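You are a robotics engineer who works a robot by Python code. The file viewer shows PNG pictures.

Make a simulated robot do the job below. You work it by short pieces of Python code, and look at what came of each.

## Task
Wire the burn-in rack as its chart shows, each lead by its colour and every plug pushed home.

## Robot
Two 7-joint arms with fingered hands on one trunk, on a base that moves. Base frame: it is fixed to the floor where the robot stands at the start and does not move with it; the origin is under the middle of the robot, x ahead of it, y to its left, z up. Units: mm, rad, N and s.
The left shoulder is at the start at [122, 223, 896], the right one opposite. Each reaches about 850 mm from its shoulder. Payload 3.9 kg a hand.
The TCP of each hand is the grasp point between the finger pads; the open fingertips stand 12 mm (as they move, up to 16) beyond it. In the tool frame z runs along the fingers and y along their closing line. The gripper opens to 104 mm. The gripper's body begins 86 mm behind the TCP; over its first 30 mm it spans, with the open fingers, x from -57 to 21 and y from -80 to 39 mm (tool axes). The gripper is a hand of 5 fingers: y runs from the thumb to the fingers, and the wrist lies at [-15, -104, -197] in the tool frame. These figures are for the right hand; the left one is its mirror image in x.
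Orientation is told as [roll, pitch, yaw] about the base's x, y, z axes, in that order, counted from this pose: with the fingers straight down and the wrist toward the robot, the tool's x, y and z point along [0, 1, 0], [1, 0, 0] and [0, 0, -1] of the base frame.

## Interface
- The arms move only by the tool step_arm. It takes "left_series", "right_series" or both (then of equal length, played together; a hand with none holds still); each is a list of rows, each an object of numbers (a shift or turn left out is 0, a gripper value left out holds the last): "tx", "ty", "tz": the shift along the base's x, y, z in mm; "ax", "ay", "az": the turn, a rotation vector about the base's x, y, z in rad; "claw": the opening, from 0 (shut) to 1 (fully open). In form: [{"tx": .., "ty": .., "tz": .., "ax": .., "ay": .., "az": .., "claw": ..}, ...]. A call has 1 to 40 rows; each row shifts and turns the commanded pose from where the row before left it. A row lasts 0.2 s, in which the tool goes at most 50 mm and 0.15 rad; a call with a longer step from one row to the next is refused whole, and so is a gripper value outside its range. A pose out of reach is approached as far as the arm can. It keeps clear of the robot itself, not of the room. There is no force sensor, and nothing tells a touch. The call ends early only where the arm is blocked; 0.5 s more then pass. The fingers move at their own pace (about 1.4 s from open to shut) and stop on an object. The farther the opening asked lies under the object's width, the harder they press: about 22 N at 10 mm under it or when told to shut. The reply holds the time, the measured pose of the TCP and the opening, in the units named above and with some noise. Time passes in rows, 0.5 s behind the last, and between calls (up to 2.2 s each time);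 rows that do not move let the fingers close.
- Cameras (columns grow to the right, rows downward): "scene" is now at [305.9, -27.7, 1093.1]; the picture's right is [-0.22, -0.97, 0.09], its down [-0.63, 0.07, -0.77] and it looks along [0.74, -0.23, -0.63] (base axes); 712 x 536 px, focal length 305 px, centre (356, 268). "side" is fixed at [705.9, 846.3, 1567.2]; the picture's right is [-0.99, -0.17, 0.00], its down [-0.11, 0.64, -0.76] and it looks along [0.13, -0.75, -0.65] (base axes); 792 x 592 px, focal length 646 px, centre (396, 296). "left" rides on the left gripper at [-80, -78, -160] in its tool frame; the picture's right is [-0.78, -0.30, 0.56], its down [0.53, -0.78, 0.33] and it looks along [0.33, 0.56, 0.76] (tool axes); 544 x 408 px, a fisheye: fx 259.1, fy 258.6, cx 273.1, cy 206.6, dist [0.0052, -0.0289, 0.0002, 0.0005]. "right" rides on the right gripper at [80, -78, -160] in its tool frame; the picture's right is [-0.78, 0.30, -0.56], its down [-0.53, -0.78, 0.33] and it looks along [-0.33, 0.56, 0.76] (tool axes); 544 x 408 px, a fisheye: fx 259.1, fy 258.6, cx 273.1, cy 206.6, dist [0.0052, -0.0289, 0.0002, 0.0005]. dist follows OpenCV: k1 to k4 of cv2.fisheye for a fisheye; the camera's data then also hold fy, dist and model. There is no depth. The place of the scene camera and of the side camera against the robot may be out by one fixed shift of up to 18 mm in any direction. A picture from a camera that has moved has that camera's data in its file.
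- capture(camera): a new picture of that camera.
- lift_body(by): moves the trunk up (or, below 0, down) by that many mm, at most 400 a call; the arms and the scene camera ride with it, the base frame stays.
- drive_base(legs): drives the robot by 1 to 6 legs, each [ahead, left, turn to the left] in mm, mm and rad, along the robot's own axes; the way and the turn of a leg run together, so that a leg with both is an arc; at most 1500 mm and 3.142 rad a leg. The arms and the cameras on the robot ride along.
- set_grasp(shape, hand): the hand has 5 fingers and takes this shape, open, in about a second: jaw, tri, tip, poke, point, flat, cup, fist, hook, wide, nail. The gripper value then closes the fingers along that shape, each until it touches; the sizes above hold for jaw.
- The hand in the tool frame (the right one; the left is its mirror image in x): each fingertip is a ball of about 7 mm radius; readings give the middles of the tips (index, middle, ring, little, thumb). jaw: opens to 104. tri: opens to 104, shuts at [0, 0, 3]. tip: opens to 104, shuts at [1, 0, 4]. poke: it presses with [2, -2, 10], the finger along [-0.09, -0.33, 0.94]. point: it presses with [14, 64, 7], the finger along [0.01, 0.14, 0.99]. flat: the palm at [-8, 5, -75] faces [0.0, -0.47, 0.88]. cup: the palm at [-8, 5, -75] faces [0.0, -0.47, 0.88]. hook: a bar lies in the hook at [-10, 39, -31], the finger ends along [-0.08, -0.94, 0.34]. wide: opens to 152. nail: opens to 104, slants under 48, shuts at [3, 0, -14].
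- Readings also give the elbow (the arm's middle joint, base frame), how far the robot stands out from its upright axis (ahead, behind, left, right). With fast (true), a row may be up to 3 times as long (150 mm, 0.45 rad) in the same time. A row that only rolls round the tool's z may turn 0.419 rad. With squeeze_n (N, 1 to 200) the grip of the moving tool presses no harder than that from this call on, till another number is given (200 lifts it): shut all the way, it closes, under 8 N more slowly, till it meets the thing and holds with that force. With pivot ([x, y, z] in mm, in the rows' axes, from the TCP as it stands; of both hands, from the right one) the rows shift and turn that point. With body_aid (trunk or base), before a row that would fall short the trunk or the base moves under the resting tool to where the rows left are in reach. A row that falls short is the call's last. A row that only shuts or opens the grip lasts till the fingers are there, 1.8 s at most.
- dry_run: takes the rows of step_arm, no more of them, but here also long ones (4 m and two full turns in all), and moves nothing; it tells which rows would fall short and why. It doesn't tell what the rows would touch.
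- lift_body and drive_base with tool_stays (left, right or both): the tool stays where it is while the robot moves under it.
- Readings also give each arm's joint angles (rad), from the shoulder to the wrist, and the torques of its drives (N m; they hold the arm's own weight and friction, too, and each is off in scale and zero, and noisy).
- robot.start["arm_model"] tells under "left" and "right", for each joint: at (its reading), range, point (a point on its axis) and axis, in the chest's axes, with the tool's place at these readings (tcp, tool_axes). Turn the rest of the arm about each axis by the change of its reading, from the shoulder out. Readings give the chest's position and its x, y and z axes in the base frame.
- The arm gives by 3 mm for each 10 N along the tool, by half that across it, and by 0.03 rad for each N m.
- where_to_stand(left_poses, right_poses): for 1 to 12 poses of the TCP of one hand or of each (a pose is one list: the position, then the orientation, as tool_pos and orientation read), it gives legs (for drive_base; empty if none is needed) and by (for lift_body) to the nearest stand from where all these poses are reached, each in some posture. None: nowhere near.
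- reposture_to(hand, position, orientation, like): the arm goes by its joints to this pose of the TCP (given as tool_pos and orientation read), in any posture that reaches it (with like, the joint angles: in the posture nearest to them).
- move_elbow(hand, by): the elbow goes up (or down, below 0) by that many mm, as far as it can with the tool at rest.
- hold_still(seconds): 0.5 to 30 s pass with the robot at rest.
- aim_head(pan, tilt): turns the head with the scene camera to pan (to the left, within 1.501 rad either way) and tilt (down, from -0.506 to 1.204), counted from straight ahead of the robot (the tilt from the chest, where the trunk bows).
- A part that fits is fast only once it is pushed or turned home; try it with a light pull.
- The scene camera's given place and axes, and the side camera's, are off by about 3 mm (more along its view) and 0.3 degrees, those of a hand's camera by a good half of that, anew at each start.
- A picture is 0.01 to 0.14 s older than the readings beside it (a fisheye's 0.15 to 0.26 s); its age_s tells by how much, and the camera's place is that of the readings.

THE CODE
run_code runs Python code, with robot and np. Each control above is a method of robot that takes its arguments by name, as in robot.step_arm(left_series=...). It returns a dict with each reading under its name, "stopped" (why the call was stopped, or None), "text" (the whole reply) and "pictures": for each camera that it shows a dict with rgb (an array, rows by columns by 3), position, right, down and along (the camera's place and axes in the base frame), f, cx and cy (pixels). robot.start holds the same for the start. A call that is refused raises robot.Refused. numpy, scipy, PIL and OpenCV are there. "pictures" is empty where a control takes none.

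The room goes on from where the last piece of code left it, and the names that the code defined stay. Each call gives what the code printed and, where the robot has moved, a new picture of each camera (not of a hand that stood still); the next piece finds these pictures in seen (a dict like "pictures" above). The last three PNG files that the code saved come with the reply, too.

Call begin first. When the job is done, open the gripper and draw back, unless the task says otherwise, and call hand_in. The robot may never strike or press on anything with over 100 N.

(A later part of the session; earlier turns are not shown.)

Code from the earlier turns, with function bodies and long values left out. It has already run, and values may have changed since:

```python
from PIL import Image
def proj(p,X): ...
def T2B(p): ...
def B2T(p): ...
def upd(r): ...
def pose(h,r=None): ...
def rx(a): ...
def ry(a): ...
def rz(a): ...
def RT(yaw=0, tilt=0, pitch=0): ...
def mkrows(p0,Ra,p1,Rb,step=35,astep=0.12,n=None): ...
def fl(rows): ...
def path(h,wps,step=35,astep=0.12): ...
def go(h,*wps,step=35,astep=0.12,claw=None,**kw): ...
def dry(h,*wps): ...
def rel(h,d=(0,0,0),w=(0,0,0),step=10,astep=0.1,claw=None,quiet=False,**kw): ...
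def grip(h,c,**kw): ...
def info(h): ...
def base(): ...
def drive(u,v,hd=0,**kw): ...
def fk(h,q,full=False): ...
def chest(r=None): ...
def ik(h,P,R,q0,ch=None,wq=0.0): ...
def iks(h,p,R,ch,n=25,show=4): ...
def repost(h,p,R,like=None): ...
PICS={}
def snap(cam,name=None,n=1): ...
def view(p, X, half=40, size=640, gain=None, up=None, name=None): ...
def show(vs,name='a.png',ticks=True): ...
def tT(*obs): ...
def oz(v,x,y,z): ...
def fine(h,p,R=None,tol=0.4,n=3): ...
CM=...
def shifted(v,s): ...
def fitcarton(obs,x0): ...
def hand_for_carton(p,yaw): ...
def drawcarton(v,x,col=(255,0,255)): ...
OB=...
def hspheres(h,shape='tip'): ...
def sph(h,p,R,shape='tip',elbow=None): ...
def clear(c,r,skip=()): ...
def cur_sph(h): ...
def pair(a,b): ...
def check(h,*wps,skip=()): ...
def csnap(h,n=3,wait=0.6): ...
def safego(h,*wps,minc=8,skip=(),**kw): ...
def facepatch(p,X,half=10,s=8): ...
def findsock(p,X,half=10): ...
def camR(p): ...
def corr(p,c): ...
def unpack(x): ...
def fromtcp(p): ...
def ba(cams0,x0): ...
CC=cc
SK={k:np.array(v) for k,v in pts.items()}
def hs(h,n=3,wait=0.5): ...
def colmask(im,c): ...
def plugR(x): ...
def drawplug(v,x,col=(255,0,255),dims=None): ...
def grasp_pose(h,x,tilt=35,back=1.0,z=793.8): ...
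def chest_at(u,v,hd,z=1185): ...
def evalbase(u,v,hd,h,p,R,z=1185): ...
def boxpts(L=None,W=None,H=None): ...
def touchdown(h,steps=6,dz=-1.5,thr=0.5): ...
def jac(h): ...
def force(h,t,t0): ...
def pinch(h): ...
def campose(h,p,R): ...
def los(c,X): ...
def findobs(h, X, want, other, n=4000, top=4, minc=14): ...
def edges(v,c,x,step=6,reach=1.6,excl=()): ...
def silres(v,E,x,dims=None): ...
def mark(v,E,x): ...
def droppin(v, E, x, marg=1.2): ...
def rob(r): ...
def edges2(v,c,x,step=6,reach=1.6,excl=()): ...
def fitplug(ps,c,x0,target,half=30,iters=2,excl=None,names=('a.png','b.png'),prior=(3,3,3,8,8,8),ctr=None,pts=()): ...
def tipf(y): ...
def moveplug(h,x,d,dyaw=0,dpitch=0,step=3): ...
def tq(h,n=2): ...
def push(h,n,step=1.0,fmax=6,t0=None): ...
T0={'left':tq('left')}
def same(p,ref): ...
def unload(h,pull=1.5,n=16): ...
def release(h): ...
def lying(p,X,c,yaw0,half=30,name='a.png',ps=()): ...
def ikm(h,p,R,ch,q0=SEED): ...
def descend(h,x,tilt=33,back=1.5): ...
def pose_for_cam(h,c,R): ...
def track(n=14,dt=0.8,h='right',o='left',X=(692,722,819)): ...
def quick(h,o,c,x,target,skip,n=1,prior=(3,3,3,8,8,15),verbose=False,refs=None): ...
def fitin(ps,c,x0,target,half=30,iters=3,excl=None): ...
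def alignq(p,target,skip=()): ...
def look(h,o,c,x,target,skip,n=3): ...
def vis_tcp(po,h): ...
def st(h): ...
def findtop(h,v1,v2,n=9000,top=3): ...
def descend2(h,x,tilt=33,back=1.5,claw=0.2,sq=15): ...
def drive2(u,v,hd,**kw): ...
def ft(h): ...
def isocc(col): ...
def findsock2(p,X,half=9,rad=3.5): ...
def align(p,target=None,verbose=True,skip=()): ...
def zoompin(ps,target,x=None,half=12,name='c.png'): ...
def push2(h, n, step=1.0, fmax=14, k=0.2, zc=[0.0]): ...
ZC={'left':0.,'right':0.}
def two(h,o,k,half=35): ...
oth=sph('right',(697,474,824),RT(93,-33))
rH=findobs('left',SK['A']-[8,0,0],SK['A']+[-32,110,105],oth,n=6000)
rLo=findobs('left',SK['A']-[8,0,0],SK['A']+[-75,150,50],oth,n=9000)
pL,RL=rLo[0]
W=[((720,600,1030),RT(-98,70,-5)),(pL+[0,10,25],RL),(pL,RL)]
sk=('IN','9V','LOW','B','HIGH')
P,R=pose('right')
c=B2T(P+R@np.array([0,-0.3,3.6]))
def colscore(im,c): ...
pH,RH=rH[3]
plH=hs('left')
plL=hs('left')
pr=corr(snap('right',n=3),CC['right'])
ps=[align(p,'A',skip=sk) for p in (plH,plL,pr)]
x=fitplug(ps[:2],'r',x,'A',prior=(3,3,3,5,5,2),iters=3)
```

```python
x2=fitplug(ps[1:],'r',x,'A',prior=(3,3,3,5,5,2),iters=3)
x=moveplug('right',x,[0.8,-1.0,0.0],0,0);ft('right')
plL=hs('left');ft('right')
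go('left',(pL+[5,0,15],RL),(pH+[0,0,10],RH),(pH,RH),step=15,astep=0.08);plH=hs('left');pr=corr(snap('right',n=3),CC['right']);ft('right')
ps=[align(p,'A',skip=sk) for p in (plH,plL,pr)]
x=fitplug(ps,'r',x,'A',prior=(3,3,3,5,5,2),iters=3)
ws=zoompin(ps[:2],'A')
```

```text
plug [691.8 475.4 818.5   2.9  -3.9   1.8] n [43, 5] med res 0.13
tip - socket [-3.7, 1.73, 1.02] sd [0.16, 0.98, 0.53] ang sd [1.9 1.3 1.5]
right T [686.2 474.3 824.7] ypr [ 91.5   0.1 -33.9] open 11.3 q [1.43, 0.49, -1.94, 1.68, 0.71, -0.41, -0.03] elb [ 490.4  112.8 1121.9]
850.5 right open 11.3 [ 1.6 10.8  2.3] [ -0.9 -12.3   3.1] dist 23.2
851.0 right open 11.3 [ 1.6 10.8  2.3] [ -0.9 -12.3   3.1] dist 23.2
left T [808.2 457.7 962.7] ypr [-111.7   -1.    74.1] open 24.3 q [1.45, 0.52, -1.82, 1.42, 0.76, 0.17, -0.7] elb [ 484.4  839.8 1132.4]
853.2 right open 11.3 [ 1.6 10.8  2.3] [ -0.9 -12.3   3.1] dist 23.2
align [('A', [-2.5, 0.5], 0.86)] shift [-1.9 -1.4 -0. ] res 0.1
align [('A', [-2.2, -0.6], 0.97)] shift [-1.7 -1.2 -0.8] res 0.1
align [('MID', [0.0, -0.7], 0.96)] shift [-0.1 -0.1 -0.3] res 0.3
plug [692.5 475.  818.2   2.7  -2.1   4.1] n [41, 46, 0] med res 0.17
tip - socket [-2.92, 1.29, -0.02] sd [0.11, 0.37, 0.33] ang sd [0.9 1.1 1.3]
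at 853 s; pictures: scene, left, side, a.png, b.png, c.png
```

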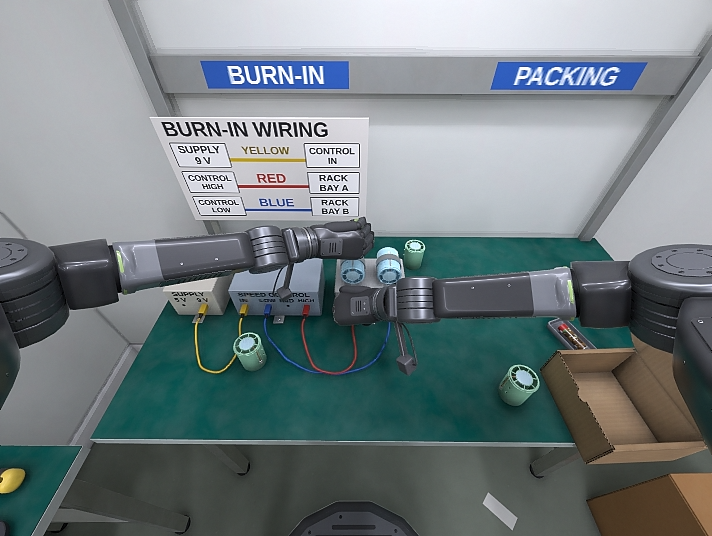

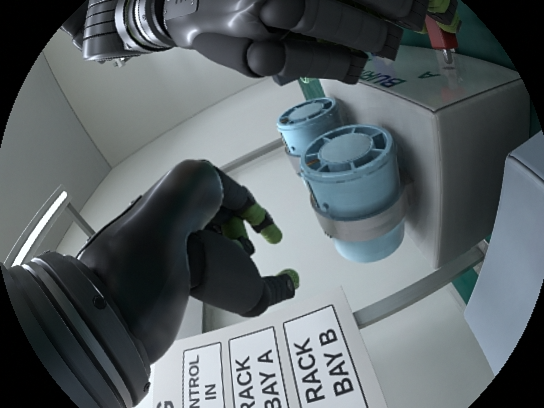

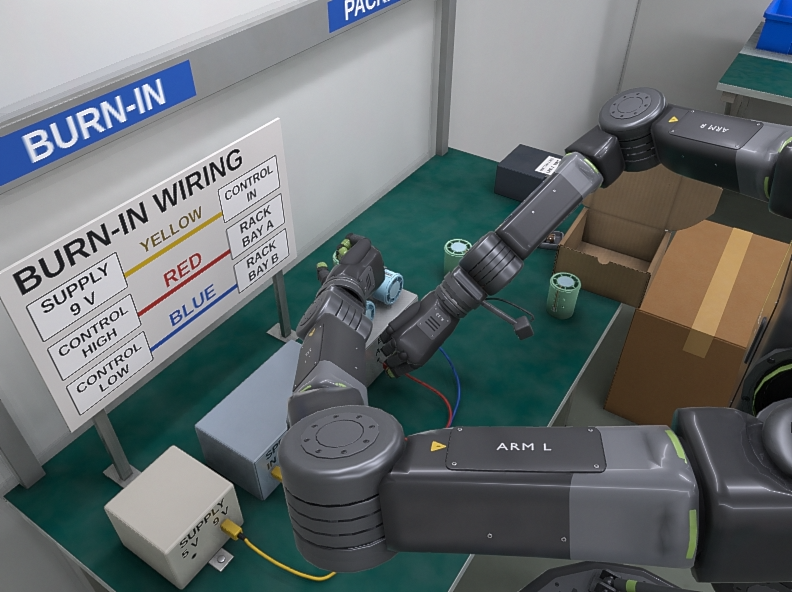

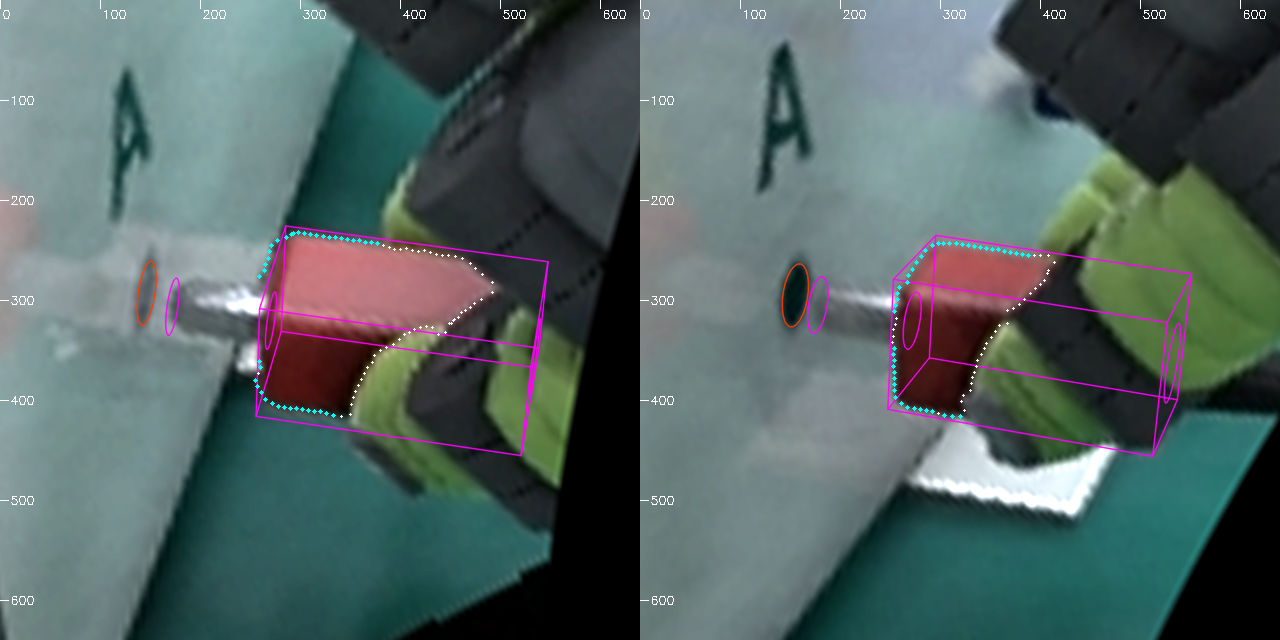

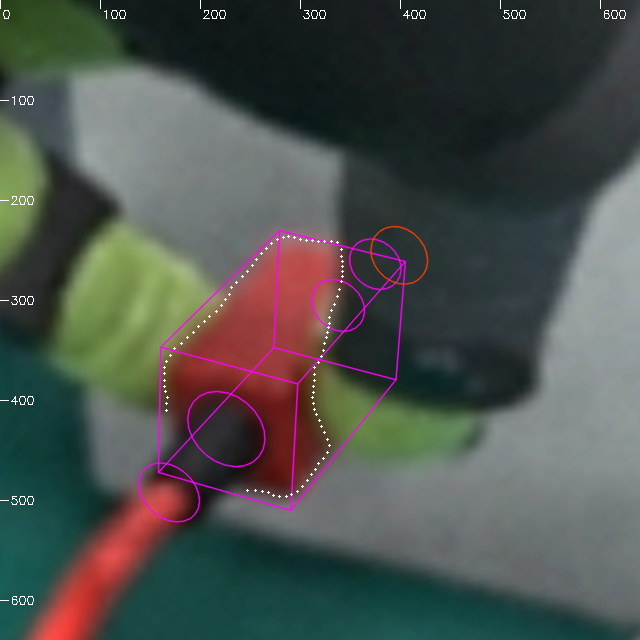

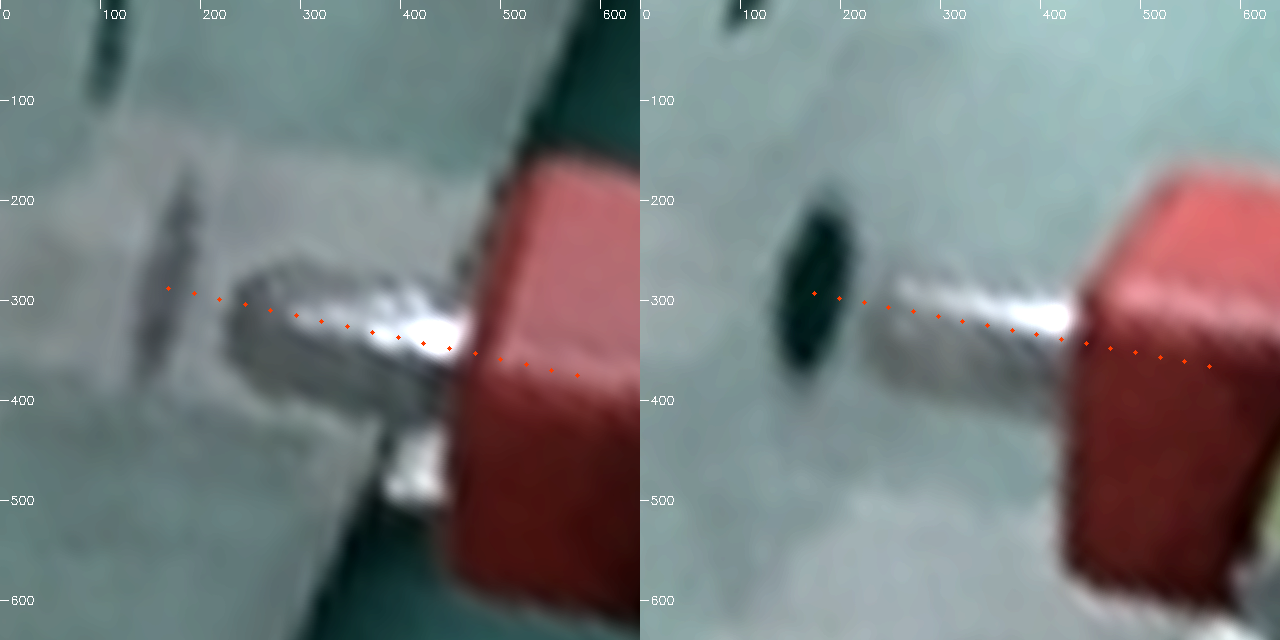

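```python
x=moveplug('right',x,[0.3,-0.7,0.4],-1.5,0)
T0['right']=tq('right');ZC['right']=0.
F=push2('right',11,1.0,8,k=0.12)
a,b=two('right','left','A')
```

```text
right T [687.8 473.9 824.9] ypr [ 90.1   0.1 -33.8] open 11.3 q [1.41, 0.49, -1.91, 1.69, 0.69, -0.43, -0.01] elb [ 491.   112.5 1119.6]
[688.1 474.6 825.6] F [-0.7 -1.1  1.2] [1.6, 10.8, 2.3] [-0.9, -12.3, 3.1] 11.3 zc 0.0
[688.4 474.5 824.9] F [-0.6 -0.9  0.8] [1.6, 10.8, 2.3] [-0.9, -12.3, 3.1] 11.3 zc 0.0
[690.2 473.5 824.3] F [-0.4 -0.1  0.3] [0.8, 11.6, 4.0] [0.9, -11.7, 1.8] 11.3 zc 0.0
[690.3 474.6 825.1] F [-1.2 -0.5  0.7] [0.8, 11.6, 4.0] [0.9, -11.7, 1.8] 11.3 zc 0.0
[692.2 474.1 825.1] F [-1.8 -0.6  0.8] [0.8, 11.6, 4.0] [0.9, -11.7, 1.8] 11.3 zc 0.0
[692.5 474.5 824.7] F [-2.5 -0.7  0.8] [0.8, 11.6, 4.0] [0.9, -11.7, 1.8] 11.4 zc 0.1
[693.3 474.4 825.5] F [-3.5 -0.4  0.9] [1.5, 10.4, 4.5] [0.9, -11.7, 1.8] 9.6 zc 0.2
[693.9 473.4 825.2] F [-3.5 -0.6  0.7] [1.5, 10.4, 4.5] [0.9, -11.7, 1.8] 9.5 zc 0.3
[694.1 474.5 825.5] F [-4.8 -0.8  1.2] [1.6, 10.1, 3.4] [0.9, -11.7, 1.8] 10.4 zc 0.3
[694.8 474.4 825.4] F [-5.4 -0.6  1.1] [1.4, 11.3, 4.0] [0.9, -11.7, 1.8] 10.6 zc 0.5
[695.2 475.  826. ] F [-6.  -0.6  1.2] [1.4, 11.3, 4.0] [0.9, -11.7, 1.8] 10.6 zc 0.5
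861.5 10.6 [1.4, 11.3, 4.0] [0.9, -11.7, 1.8] F [-5.5  0.3  0.4]
at 862 s; pictures: scene, right, side, b.png
```

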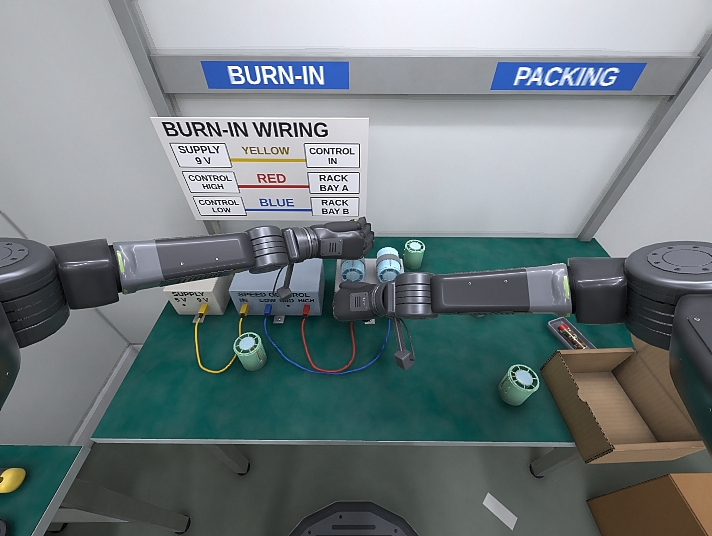

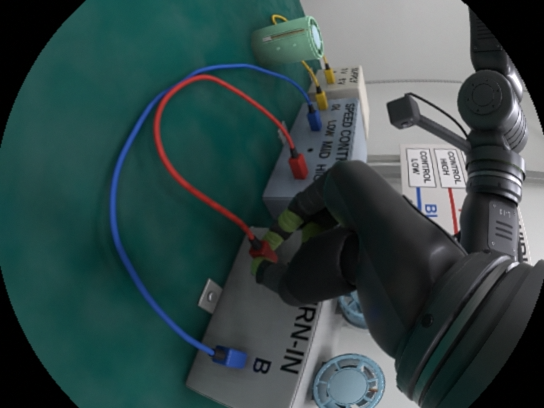

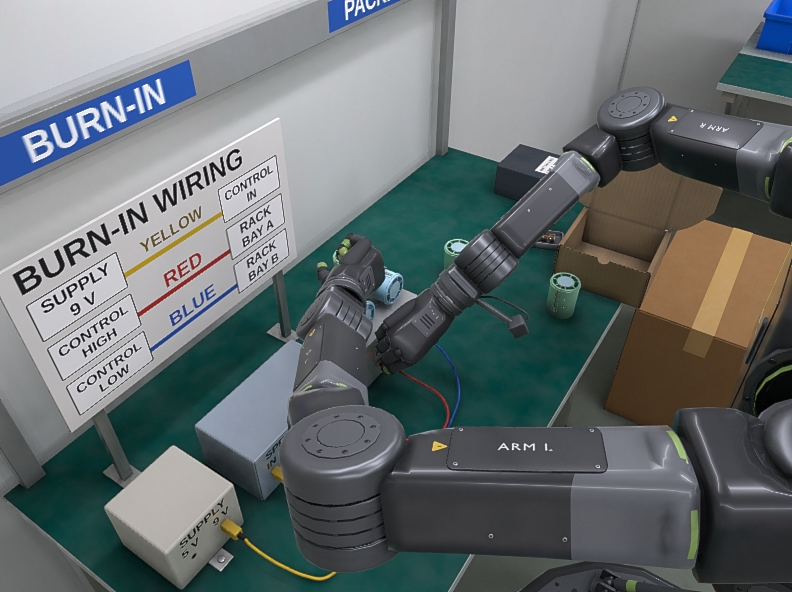

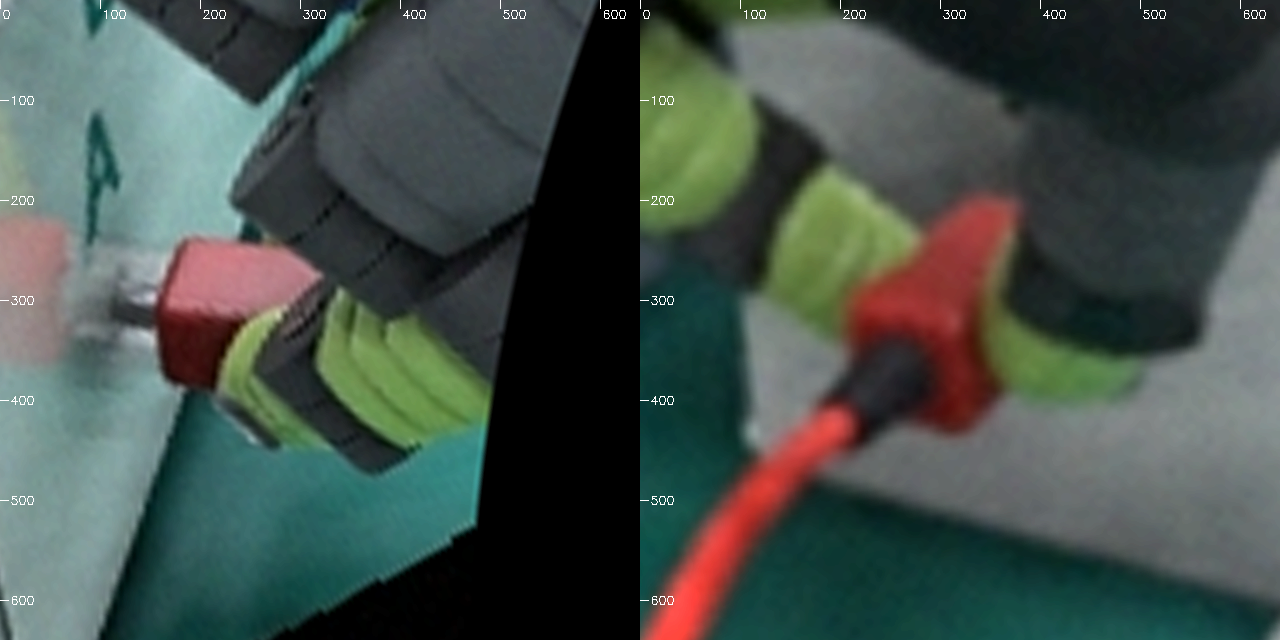

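```python
F=push2('right',11,1.0,14,k=0.12)
a,b=two('right','left','A')
```

```text
[695.1 474.4 826. ] F [-7.3 -0.5  1.2] [1.4, 11.3, 4.0] [0.9, -11.7, 1.8] 10.6 zc 0.5
[695.4 474.7 825.8] F [-7.9 -0.6  1.3] [0.5, 9.7, 2.4] [0.9, -11.7, 1.8] 11.3 zc 0.8
[696.5 474.8 827.6] F [-9.3 -0.6  1.4] [0.5, 9.7, 2.4] [0.9, -11.7, 1.8] 11.4 zc 0.8
[697.  474.9 827.5] F [-10.8  -0.8   1.4] [0.5, 9.7, 2.4] [0.9, -11.7, 1.8] 11.2 zc 1.0
[697.8 475.1 827.9] F [-10.7  -0.4   1.1] [0.5, 9.7, 2.4] [0.9, -11.7, 1.8] 11.4 zc 1.2
[700.4 475.4 827. ] F [-9.4 -0.9  1.2] [0.5, 9.7, 2.4] [1.6, -11.6, 2.6] 11.1 zc 1.2
[700.8 475.4 826.9] F [-9.2 -1.2  1.1] [0.5, 9.7, 2.4] [0.7, -12.2, 2.7] 10.5 zc 1.2
[701.2 475.4 826.8] F [-9.1 -1.2  1. ] [0.5, 9.7, 2.4] [0.7, -12.2, 2.7] 10.5 zc 1.2
[701.3 476.2 826.5] F [-11.5  -2.    1.5] [0.5, 9.7, 2.4] [0.7, -12.2, 2.7] 10.5 zc 1.2
[701.6 476.3 826.2] F [-12.7  -2.2   1.2] [0.5, 9.7, 2.4] [0.7, -12.2, 2.7] 10.5 zc 1.3
[702.9 474.9 827. ] F [-14.3  -2.4   0.7] [0.5, 9.7, 2.4] [0.7, -12.2, 2.7] 10.5 zc 1.4
867.4 9.7 [0.5, 9.7, 2.4] [0.7, -12.2, 2.7] F [-14.2  -1.8   0. ]
at 867 s; pictures: scene, right, side, b.png
```

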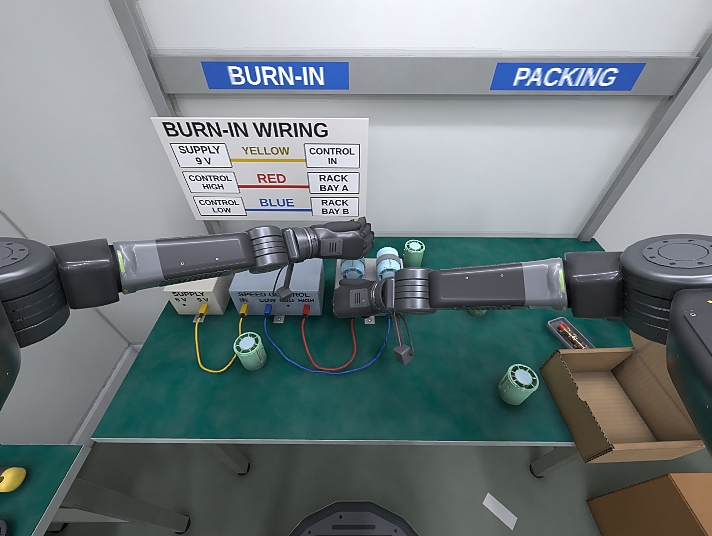

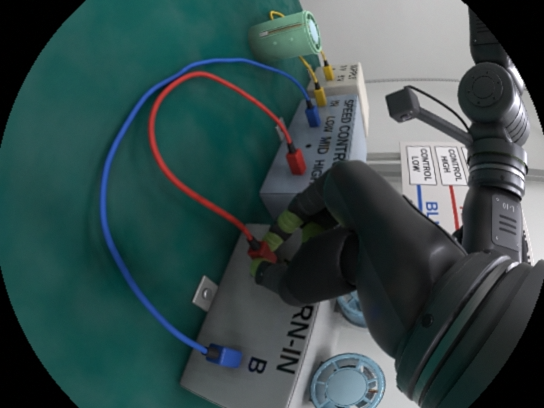

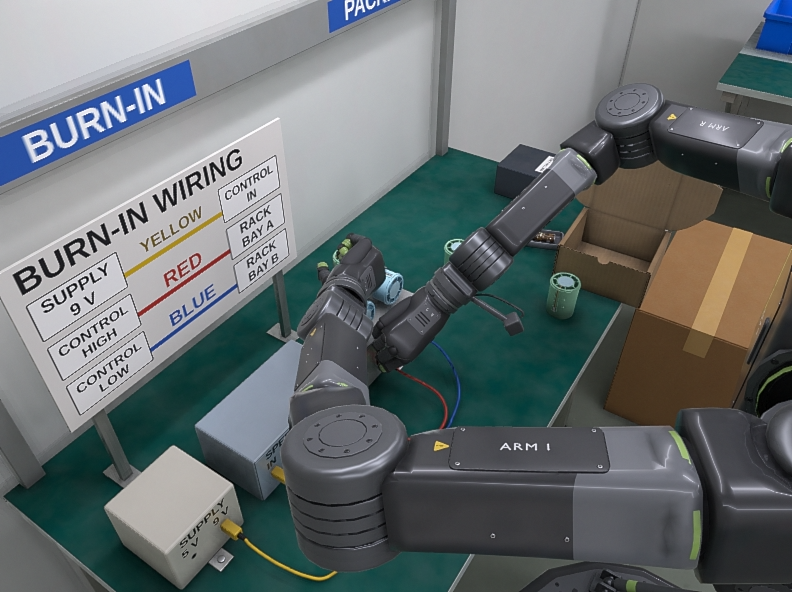

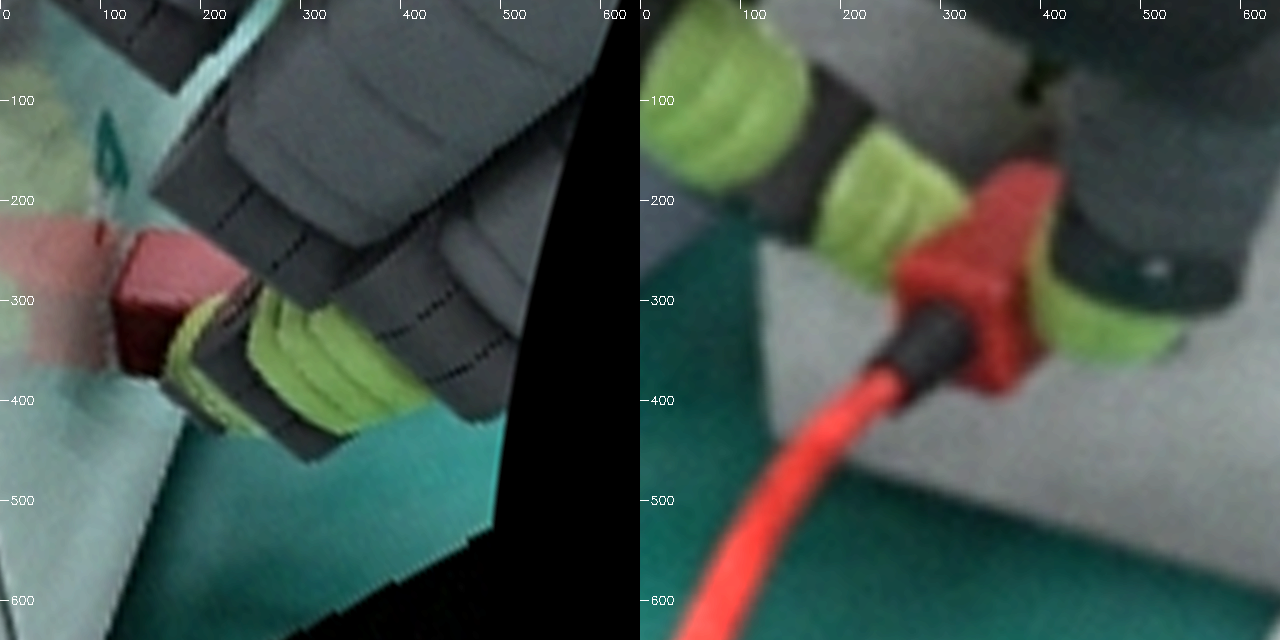

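```python
rel('right',(0.5,-0.5,0),quiet=True)
F=push2('right',2,1.0,15.8,k=0.12)
unload('right',pull=1.2,n=18)
rel('right',(0.7,0,0),quiet=True);st('right')
upd(robot.step_arm(right_series=[{'claw':c} for c in [0.1,0.16,0.22,0.26]]));ft('right')
rel('right',(-10,0,25),step=6,quiet=True);rel('right',(-30,-25,35),step=12)
plH=hs('left');view(plH,SK['A']-[8,0,0],25,name='c.png')
OB['rplug2']=((679,466,810),(719,484,828))
W=[((625,340,1000),RT(80,-38)),((610,170,1180),RT(62,-45)),((600,105,1270),RT(55,-45))];check('right',*W)
go('right',*W,step=35)
rts=[findtop('left',395,475),findtop('left',580,668),findtop('left',722,815)]
```

```text
[703.  474.9 827.1] F [-16.2  -1.8   0.9] [0.5, 9.7, 2.4] [0.7, -12.2, 2.7] 9.7 zc 1.6
[703.  475.  827.1] F [-14.   -1.2  -0.8]
[702.9 474.8 827.1] F [-12.4   0.1  -1.2]
[702.5 474.8 827. ] F [-10.8  -0.4  -1.7]
[702.5 474.7 827.1] F [-11.3  -0.2  -1.2]
[700.8 474.5 826.7] F [-9.1  0.1 -2. ]
[700.5 474.4 826.7] F [-7.3  1.1 -2.5]
[701.2 474.4 825.3] F [-5.4  1.8 -2.9]
[701.2 474.2 825.3] F [-5.1  2.  -2.9]
[700.8 474.1 825.1] F [-3.3  2.3 -3.1]
[700.1 474.  826.3] F [-1.5  2.3 -3.2]
[700.  473.9 826.3] F [-1.3  1.7 -3.1]
[699.6 473.9 826.3] F [ 0.2  0.9 -3.4]
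[699.7 473.  824.7] F [ 2.9  0.8 -3.5]
873.5 9.0 [0.9, 9.5, 4.6] [-1.9, -11.7, 1.4] F [ 1.2 -0.7 -1.7]
875.7 right open 27.7 [-0.2 21.   4.1] [  0.2 -20.6   3.3] dist 41.6
right T [658.1 448.8 887.8] ypr [ 90.1   0.1 -33.9] open 27.7 q [1.56, 0.63, -1.92, 1.93, 0.75, -0.52, 0.02] elb [ 478.6   69.6 1167.2]
 -> [ 625.  340. 1000.] clear (62.5, 'rackfans', 0) other 49 ikerr 0.000 mg 0.23 elb [ 385.7  -19.5 1219.6]
 -> [ 610.  170. 1180.] clear (81.6, 'lid', 15) other 136 ikerr 0.000 mg 0.17 elb [ 256.2  -72.3 1225.1]
 -> [ 600.  105. 1270.] clear (114.3, 'lid', 15) other 335 ikerr 0.000 mg 0.31 elb [ 253.6  -70.5 1240.4]
right T [ 598.8  104.9 1269.9] ypr [ 55.   -0.1 -44.9] open 27.7 q [2.3, 1.4, -1.49, 2.04, 1.59, -1.34, -0.52] elb [ 257.8  -72.8 1239. ]
[-164.8   57.3   29.5] [778.2 366.8 959.5] cam [716.6 550.6 988.3] cl 24.3 mg 0.49
[-114.7   38.2   14.2] [858.4 610.6 893.7] cam [717.9 715.1 981.4] cl 24.0 mg 0.79
[ 3.4 30.9 11.7] [751.  719.9 898.5] cam [ 716.7  559.6 1005.9] cl 21.1 mg 0.31
[-119.1   33.7   16.8] [847.8 583.2 904.4] cam [ 717.7  688.  1006.6] cl 28.4 mg 0.72
[-157.5   56.3   -2.6] [707.5 681.8 900. ] cam [719.1 876.3 920.5] cl 24.7 mg 0.32
[-163.2   58.4   11.4] [731.2 692.  908. ] cam [719.1 886.2 930.3] cl 31.5 mg 0.51
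[-151.    55.4    3.6] [748.  700.4 897.5] cam [719.2 892.2 925.3] cl 22.0 mg 0.48
at 883 s; pictures: scene, right, side, c.png
```

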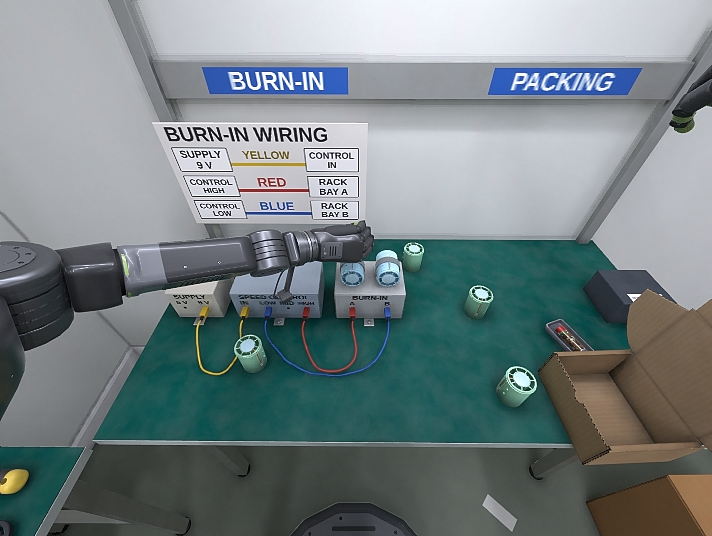

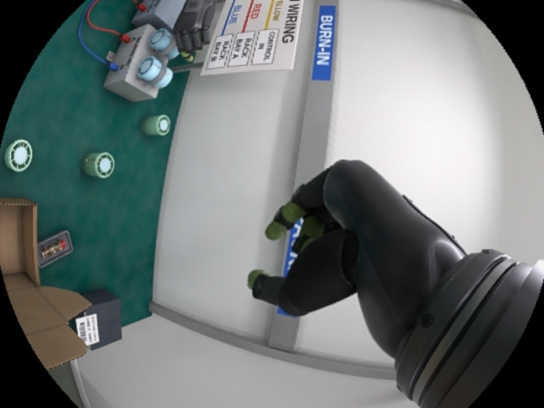

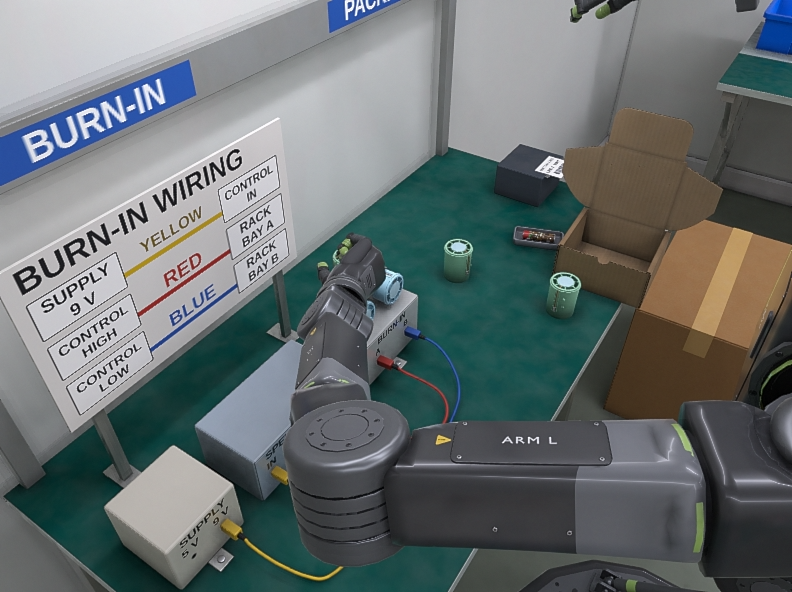

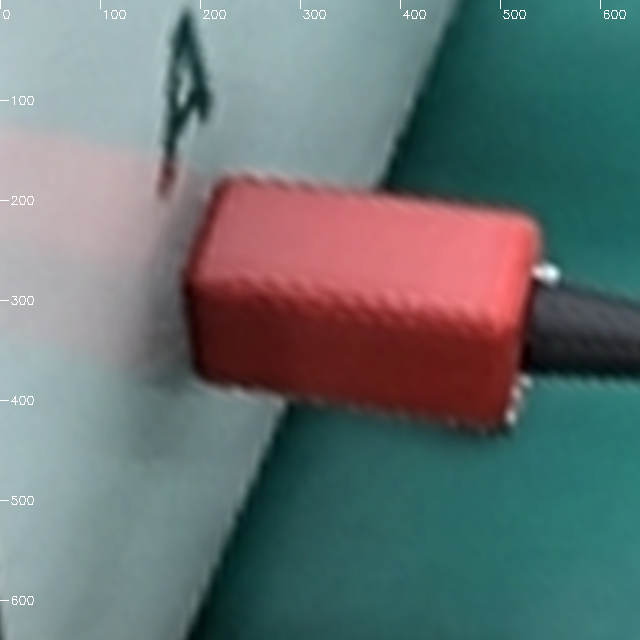

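```python
Rt=RT(-142,55,4)
def topcam(k,dv=112,z=980,du=-2.0):
    v=SK[k][1]+dv;u=SK[k][0]+du+(0.0075*dv)
    return pose_for_cam('left',(u,v,z),Rt)
for k,z in [('B',985),('A',985),('HIGH',985),('LOW',955),('IN',950),('9V',950)]:
    p,R=topcam(k,z=z);print(k,p,proj(campose('left',p,R),T2B(SK[k]-[8,0,0])),clear(*sph('left',p,R)))
check('left',(pH+[-10,0,40],RH),*[topcam(k,z=z) for k,z in [('B',985),('A',985),('HIGH',985),('LOW',955),('IN',950),('9V',950)]])
```

```text
B [774.4 322.9 955.7] [460.4 120. ] (32.7, 'rackfans', 10)
A [775.7 402.4 955.7] [460.8 119.9] (24.2, 'rackfans', 7)
HIGH [776.7 507.8 955.7] [460.7 119.9] (24.2, 'rackfans', 7)
LOW [777.3 595.8 925.7] [436.9 123.4] (50.2, 'ctrl', 7)
IN [777.7 649.9 920.7] [432.2 124.2] (45.2, 'ctrl', 7)
9V [778.3 743.1 920.7] [432.3 124.1] (45.2, 'ctrl', 7)
 -> [ 798.   459.  1004.9] clear (52.4, 'rackfans', 0) other 385 ikerr 0.000 mg 0.71 elb [ 483.3  848.7 1167.5]
 -> [774.4 322.9 955.7] clear (32.7, 'rackfans', 10) other 322 ikerr 0.000 mg 0.09 elb [ 518.4  650.4 1217.3]
 -> [775.7 402.4 955.7] clear (24.2, 'rackfans', 7) other 337 ikerr 0.000 mg 0.08 elb [ 519.2  710.8 1235. ]
 -> [776.7 507.8 955.7] clear (24.2, 'rackfans', 7) other 390 ikerr 0.000 mg 0.05 elb [ 507.3  779.7 1241.3]
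 -> [777.3 595.8 925.7] clear (21.5, 'rackfans', 7) other 476 ikerr 0.000 mg 0.05 elb [ 496.5  820.9 1213.4]
 -> [777.7 649.9 920.7] clear (45.2, 'ctrl', 7) other 555 ikerr 0.000 mg 0.05 elb [ 488.7  839.7 1200.8]
 -> [778.3 743.1 920.7] clear (45.2, 'ctrl', 7) other 604 ikerr 0.000 mg 0.05 elb [ 481.2  852.3 1165.9]
at 883 s; pictures: none, as the robot has not moved
```

```python
Rt=RT(-138,58,2)
ZZ=dict(B=985,A=990,HIGH=990,LOW=955,IN=945);ZZ['9V']=945
Ws={k:topcam(k,z=z) for k,z in ZZ.items()}
check('left',(pH+[-10,0,40],RH),*Ws.values())
print(dry('left',(pH+[-10,0,40],RH),*Ws.values())[:300])
go('left',(pH+[-10,0,40],RH),step=15)
G={}
for k in ['B','A','HIGH']:
    go('left',Ws[k],step=18,astep=0.09);G[k]=hs('left',n=4)
show([view(G[k],SK[k]-[8,0,0],22,size=520,up=(0,-1,0)) for k in ['B','A','HIGH']],'a.png')
```

```text
-> [ 798.   459.  1004.9] clear (52.4, 'rackfans', 0) other 385 ikerr 0.000 mg 0.71 elb [ 483.3  848.7 1167.5]
 -> [782.4 324.3 966.6] clear (37.2, 'rackfans', 4) other 319 ikerr 0.000 mg 0.13 elb [ 519.7  661.6 1218.2]
 -> [783.6 403.7 971.6] clear (37.5, 'rackfans', 8) other 334 ikerr 0.000 mg 0.12 elb [ 518.   722.4 1237.4]
 -> [784.6 509.1 971.6] clear (40.3, 'rackfans', 7) other 385 ikerr 0.000 mg 0.06 elb [ 504.6  787.1 1245.1]
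 -> [785.2 597.1 936.6] clear (34.0, 'rackfans', 7) other 473 ikerr 0.000 mg 0.05 elb [ 494.5  825.5 1214.3]
 -> [785.6 651.2 926.6] clear (50.4, 'supply', 4) other 556 ikerr 0.000 mg 0.05 elb [ 487.4  842.4 1197.7]
 -> [786.2 744.4 926.6] clear (50.4, 'supply', 4) other 606 ikerr 0.000 mg 0.05 elb [ 480.5  852.6 1160.3]
every row is in reach
left fingertips at the last pose, as now bent (base frame): [[1001.0, 361.0, 924.0], [1008.0, 406.0, 960.0], [1011.0, 404.0, 977.0], [1012.0, 404.0, 990.0], [1036.0, 375.0, 925.0]]
left T [ 798.8  460.7 1004.2] ypr [-111.7   -0.5   73.4] open 24.3 q [1.57, 0.56, -1.85, 1.53, 0.78, 0.11, -0.63] elb [ 485.4  851.7 1164.7]
left T [781.2 323.4 966.5] ypr [-136.4    0.7   58. ] open 24.3 q [1.7, 0.01, -2.25, 0.9, 0.37, 0.73, 0.17] elb [ 524.5  683.1 1207. ]
left T [781.7 403.9 971.8] ypr [-136.4    0.9   58.1] open 24.3 q [1.69, 0.24, -2.13, 1.05, 0.15, 0.75, 0.21] elb [ 517.9  758.7 1208.5]
left T [784.2 508.2 972. ] ypr [-136.2    1.3   57.9] open 24.3 q [1.71, 0.45, -2.14, 1.1, 0.08, 0.89, 0.16] elb [ 497.9  826.3 1207.7]
at 891 s; pictures: scene, left, side, a.png
```

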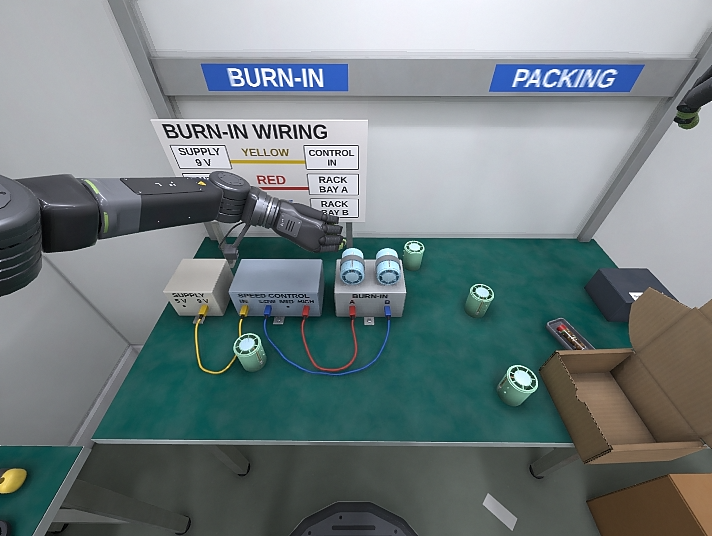

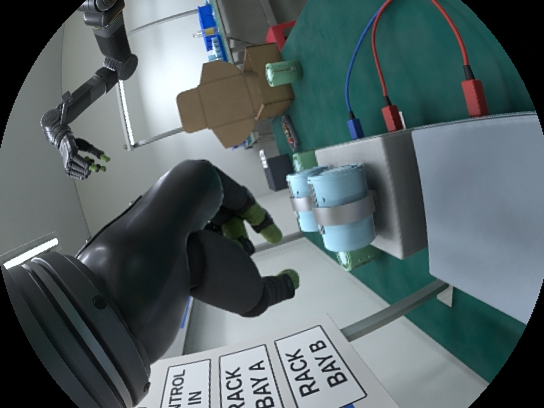

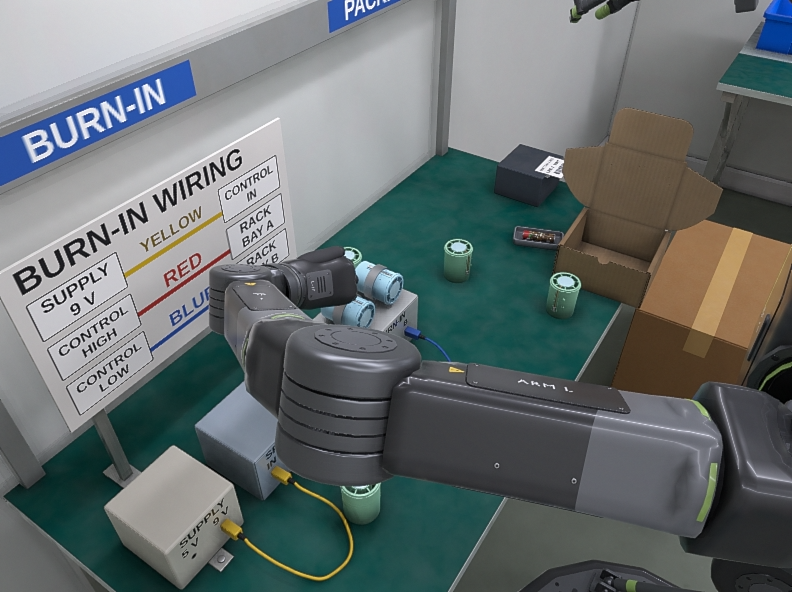

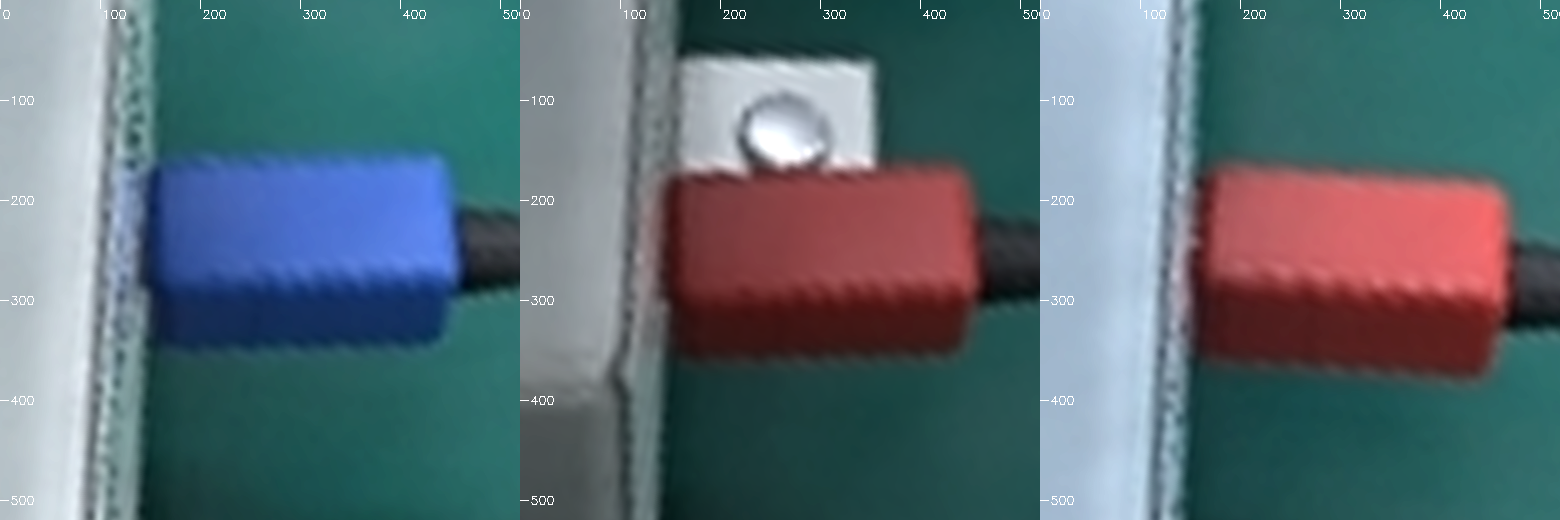

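```python
ZZ=dict(LOW=975,IN=975);ZZ['9V']=975
for k in ['LOW','IN','9V']:
    go('left',topcam(k,z=ZZ[k],du=0.0),step=18,astep=0.09);G[k]=hs('left',n=4)
show([view(G[k],SK[k]-[8,0,0],22,size=520,up=(0,-1,0)) for k in ['LOW','IN','9V']],'a.png')
```

```text
left T [787.6 599.2 957.1] ypr [-136.4    0.9   58.2] open 24.3 q [1.68, 0.57, -2.17, 1.01, 0.08, 1.07, 0.08] elb [ 482.6  858.1 1194.5]
left T [788.4 652.4 956.8] ypr [-136.2    0.9   58. ] open 24.3 q [1.66, 0.63, -2.16, 0.92, 0.05, 1.2, 0.06] elb [ 471.4  874.4 1187.2]
left T [787.7 744.7 957.3] ypr [-136.1    0.9   58.2] open 24.3 q [1.59, 0.66, -2.13, 0.63, 0.03, 1.48, 0.01] elb [ 465.6  881.6 1168.8]
at 897 s; pictures: scene, left, side, a.png
```

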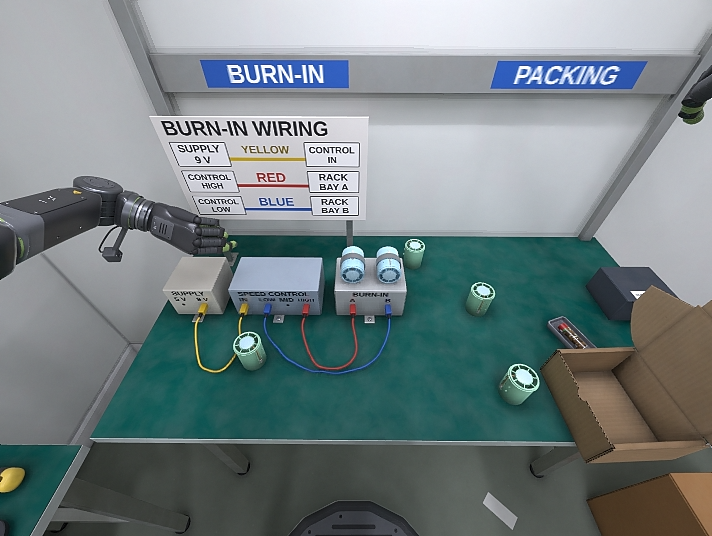

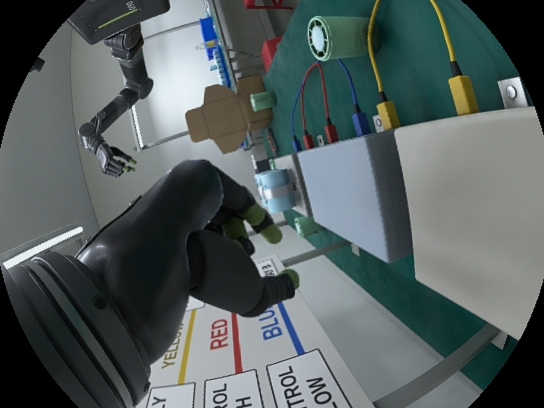

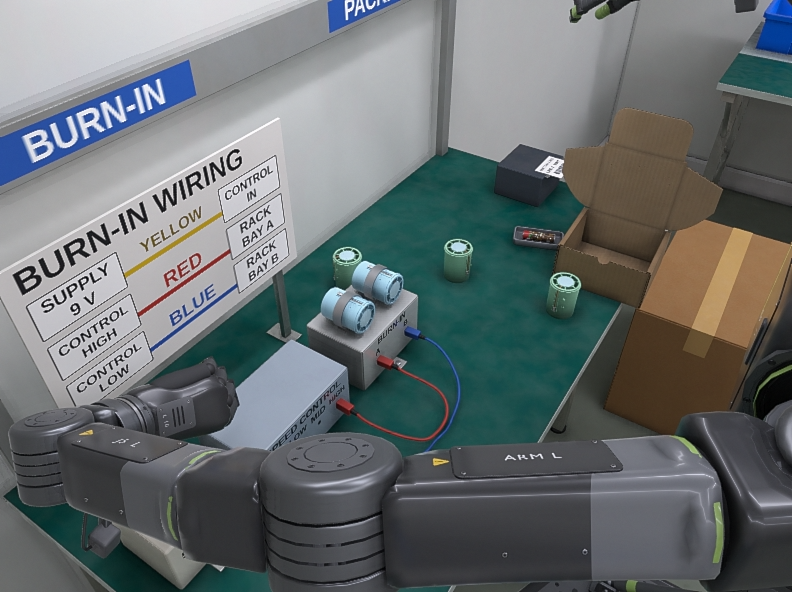

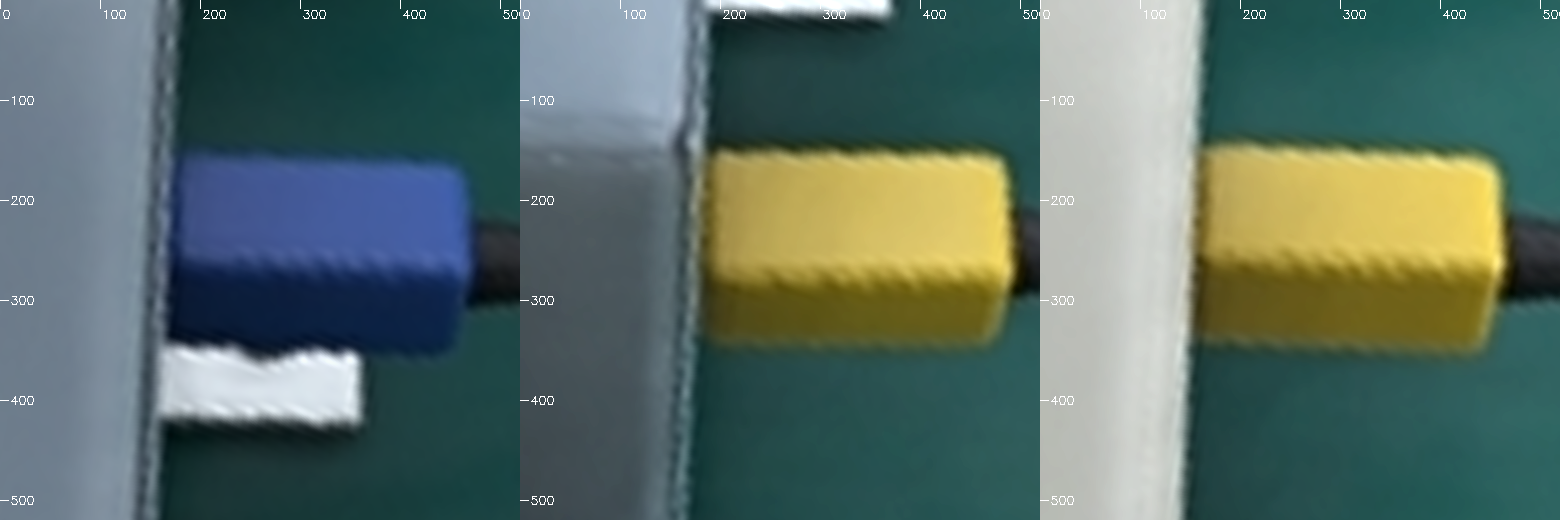

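```python
print(CM);print(list(PICS.keys()))
Image.fromarray(PICS['carton0_side']['rgb']).resize((1188,888),Image.LANCZOS).save('a.png')
```

```text
{'nh': (-84, 0, 78), 'fh': (84, 0, 78), 'nlt': (-84, 151, 78), 'flt': (84, 151, 78), 'nlb': (-84, 151, 0), 'flb': (84, 151, 0), 'nb': (-84, 0, 0), 'fb': (84, 0, 0), 'ff': (140, 0, 190), 'nf': (-140, 0, 190), 'nfo': (-72, 0, 221), 'ffo': (72, 0, 221)}
['y0', 'y1', 'y2', 'carton0_left', 'carton0_side', 'y3', 'c1', 'c2', 'carton_grasp_side', 'parked_left', 'parked_side', 'ya']
at 897 s; pictures: a.png
```

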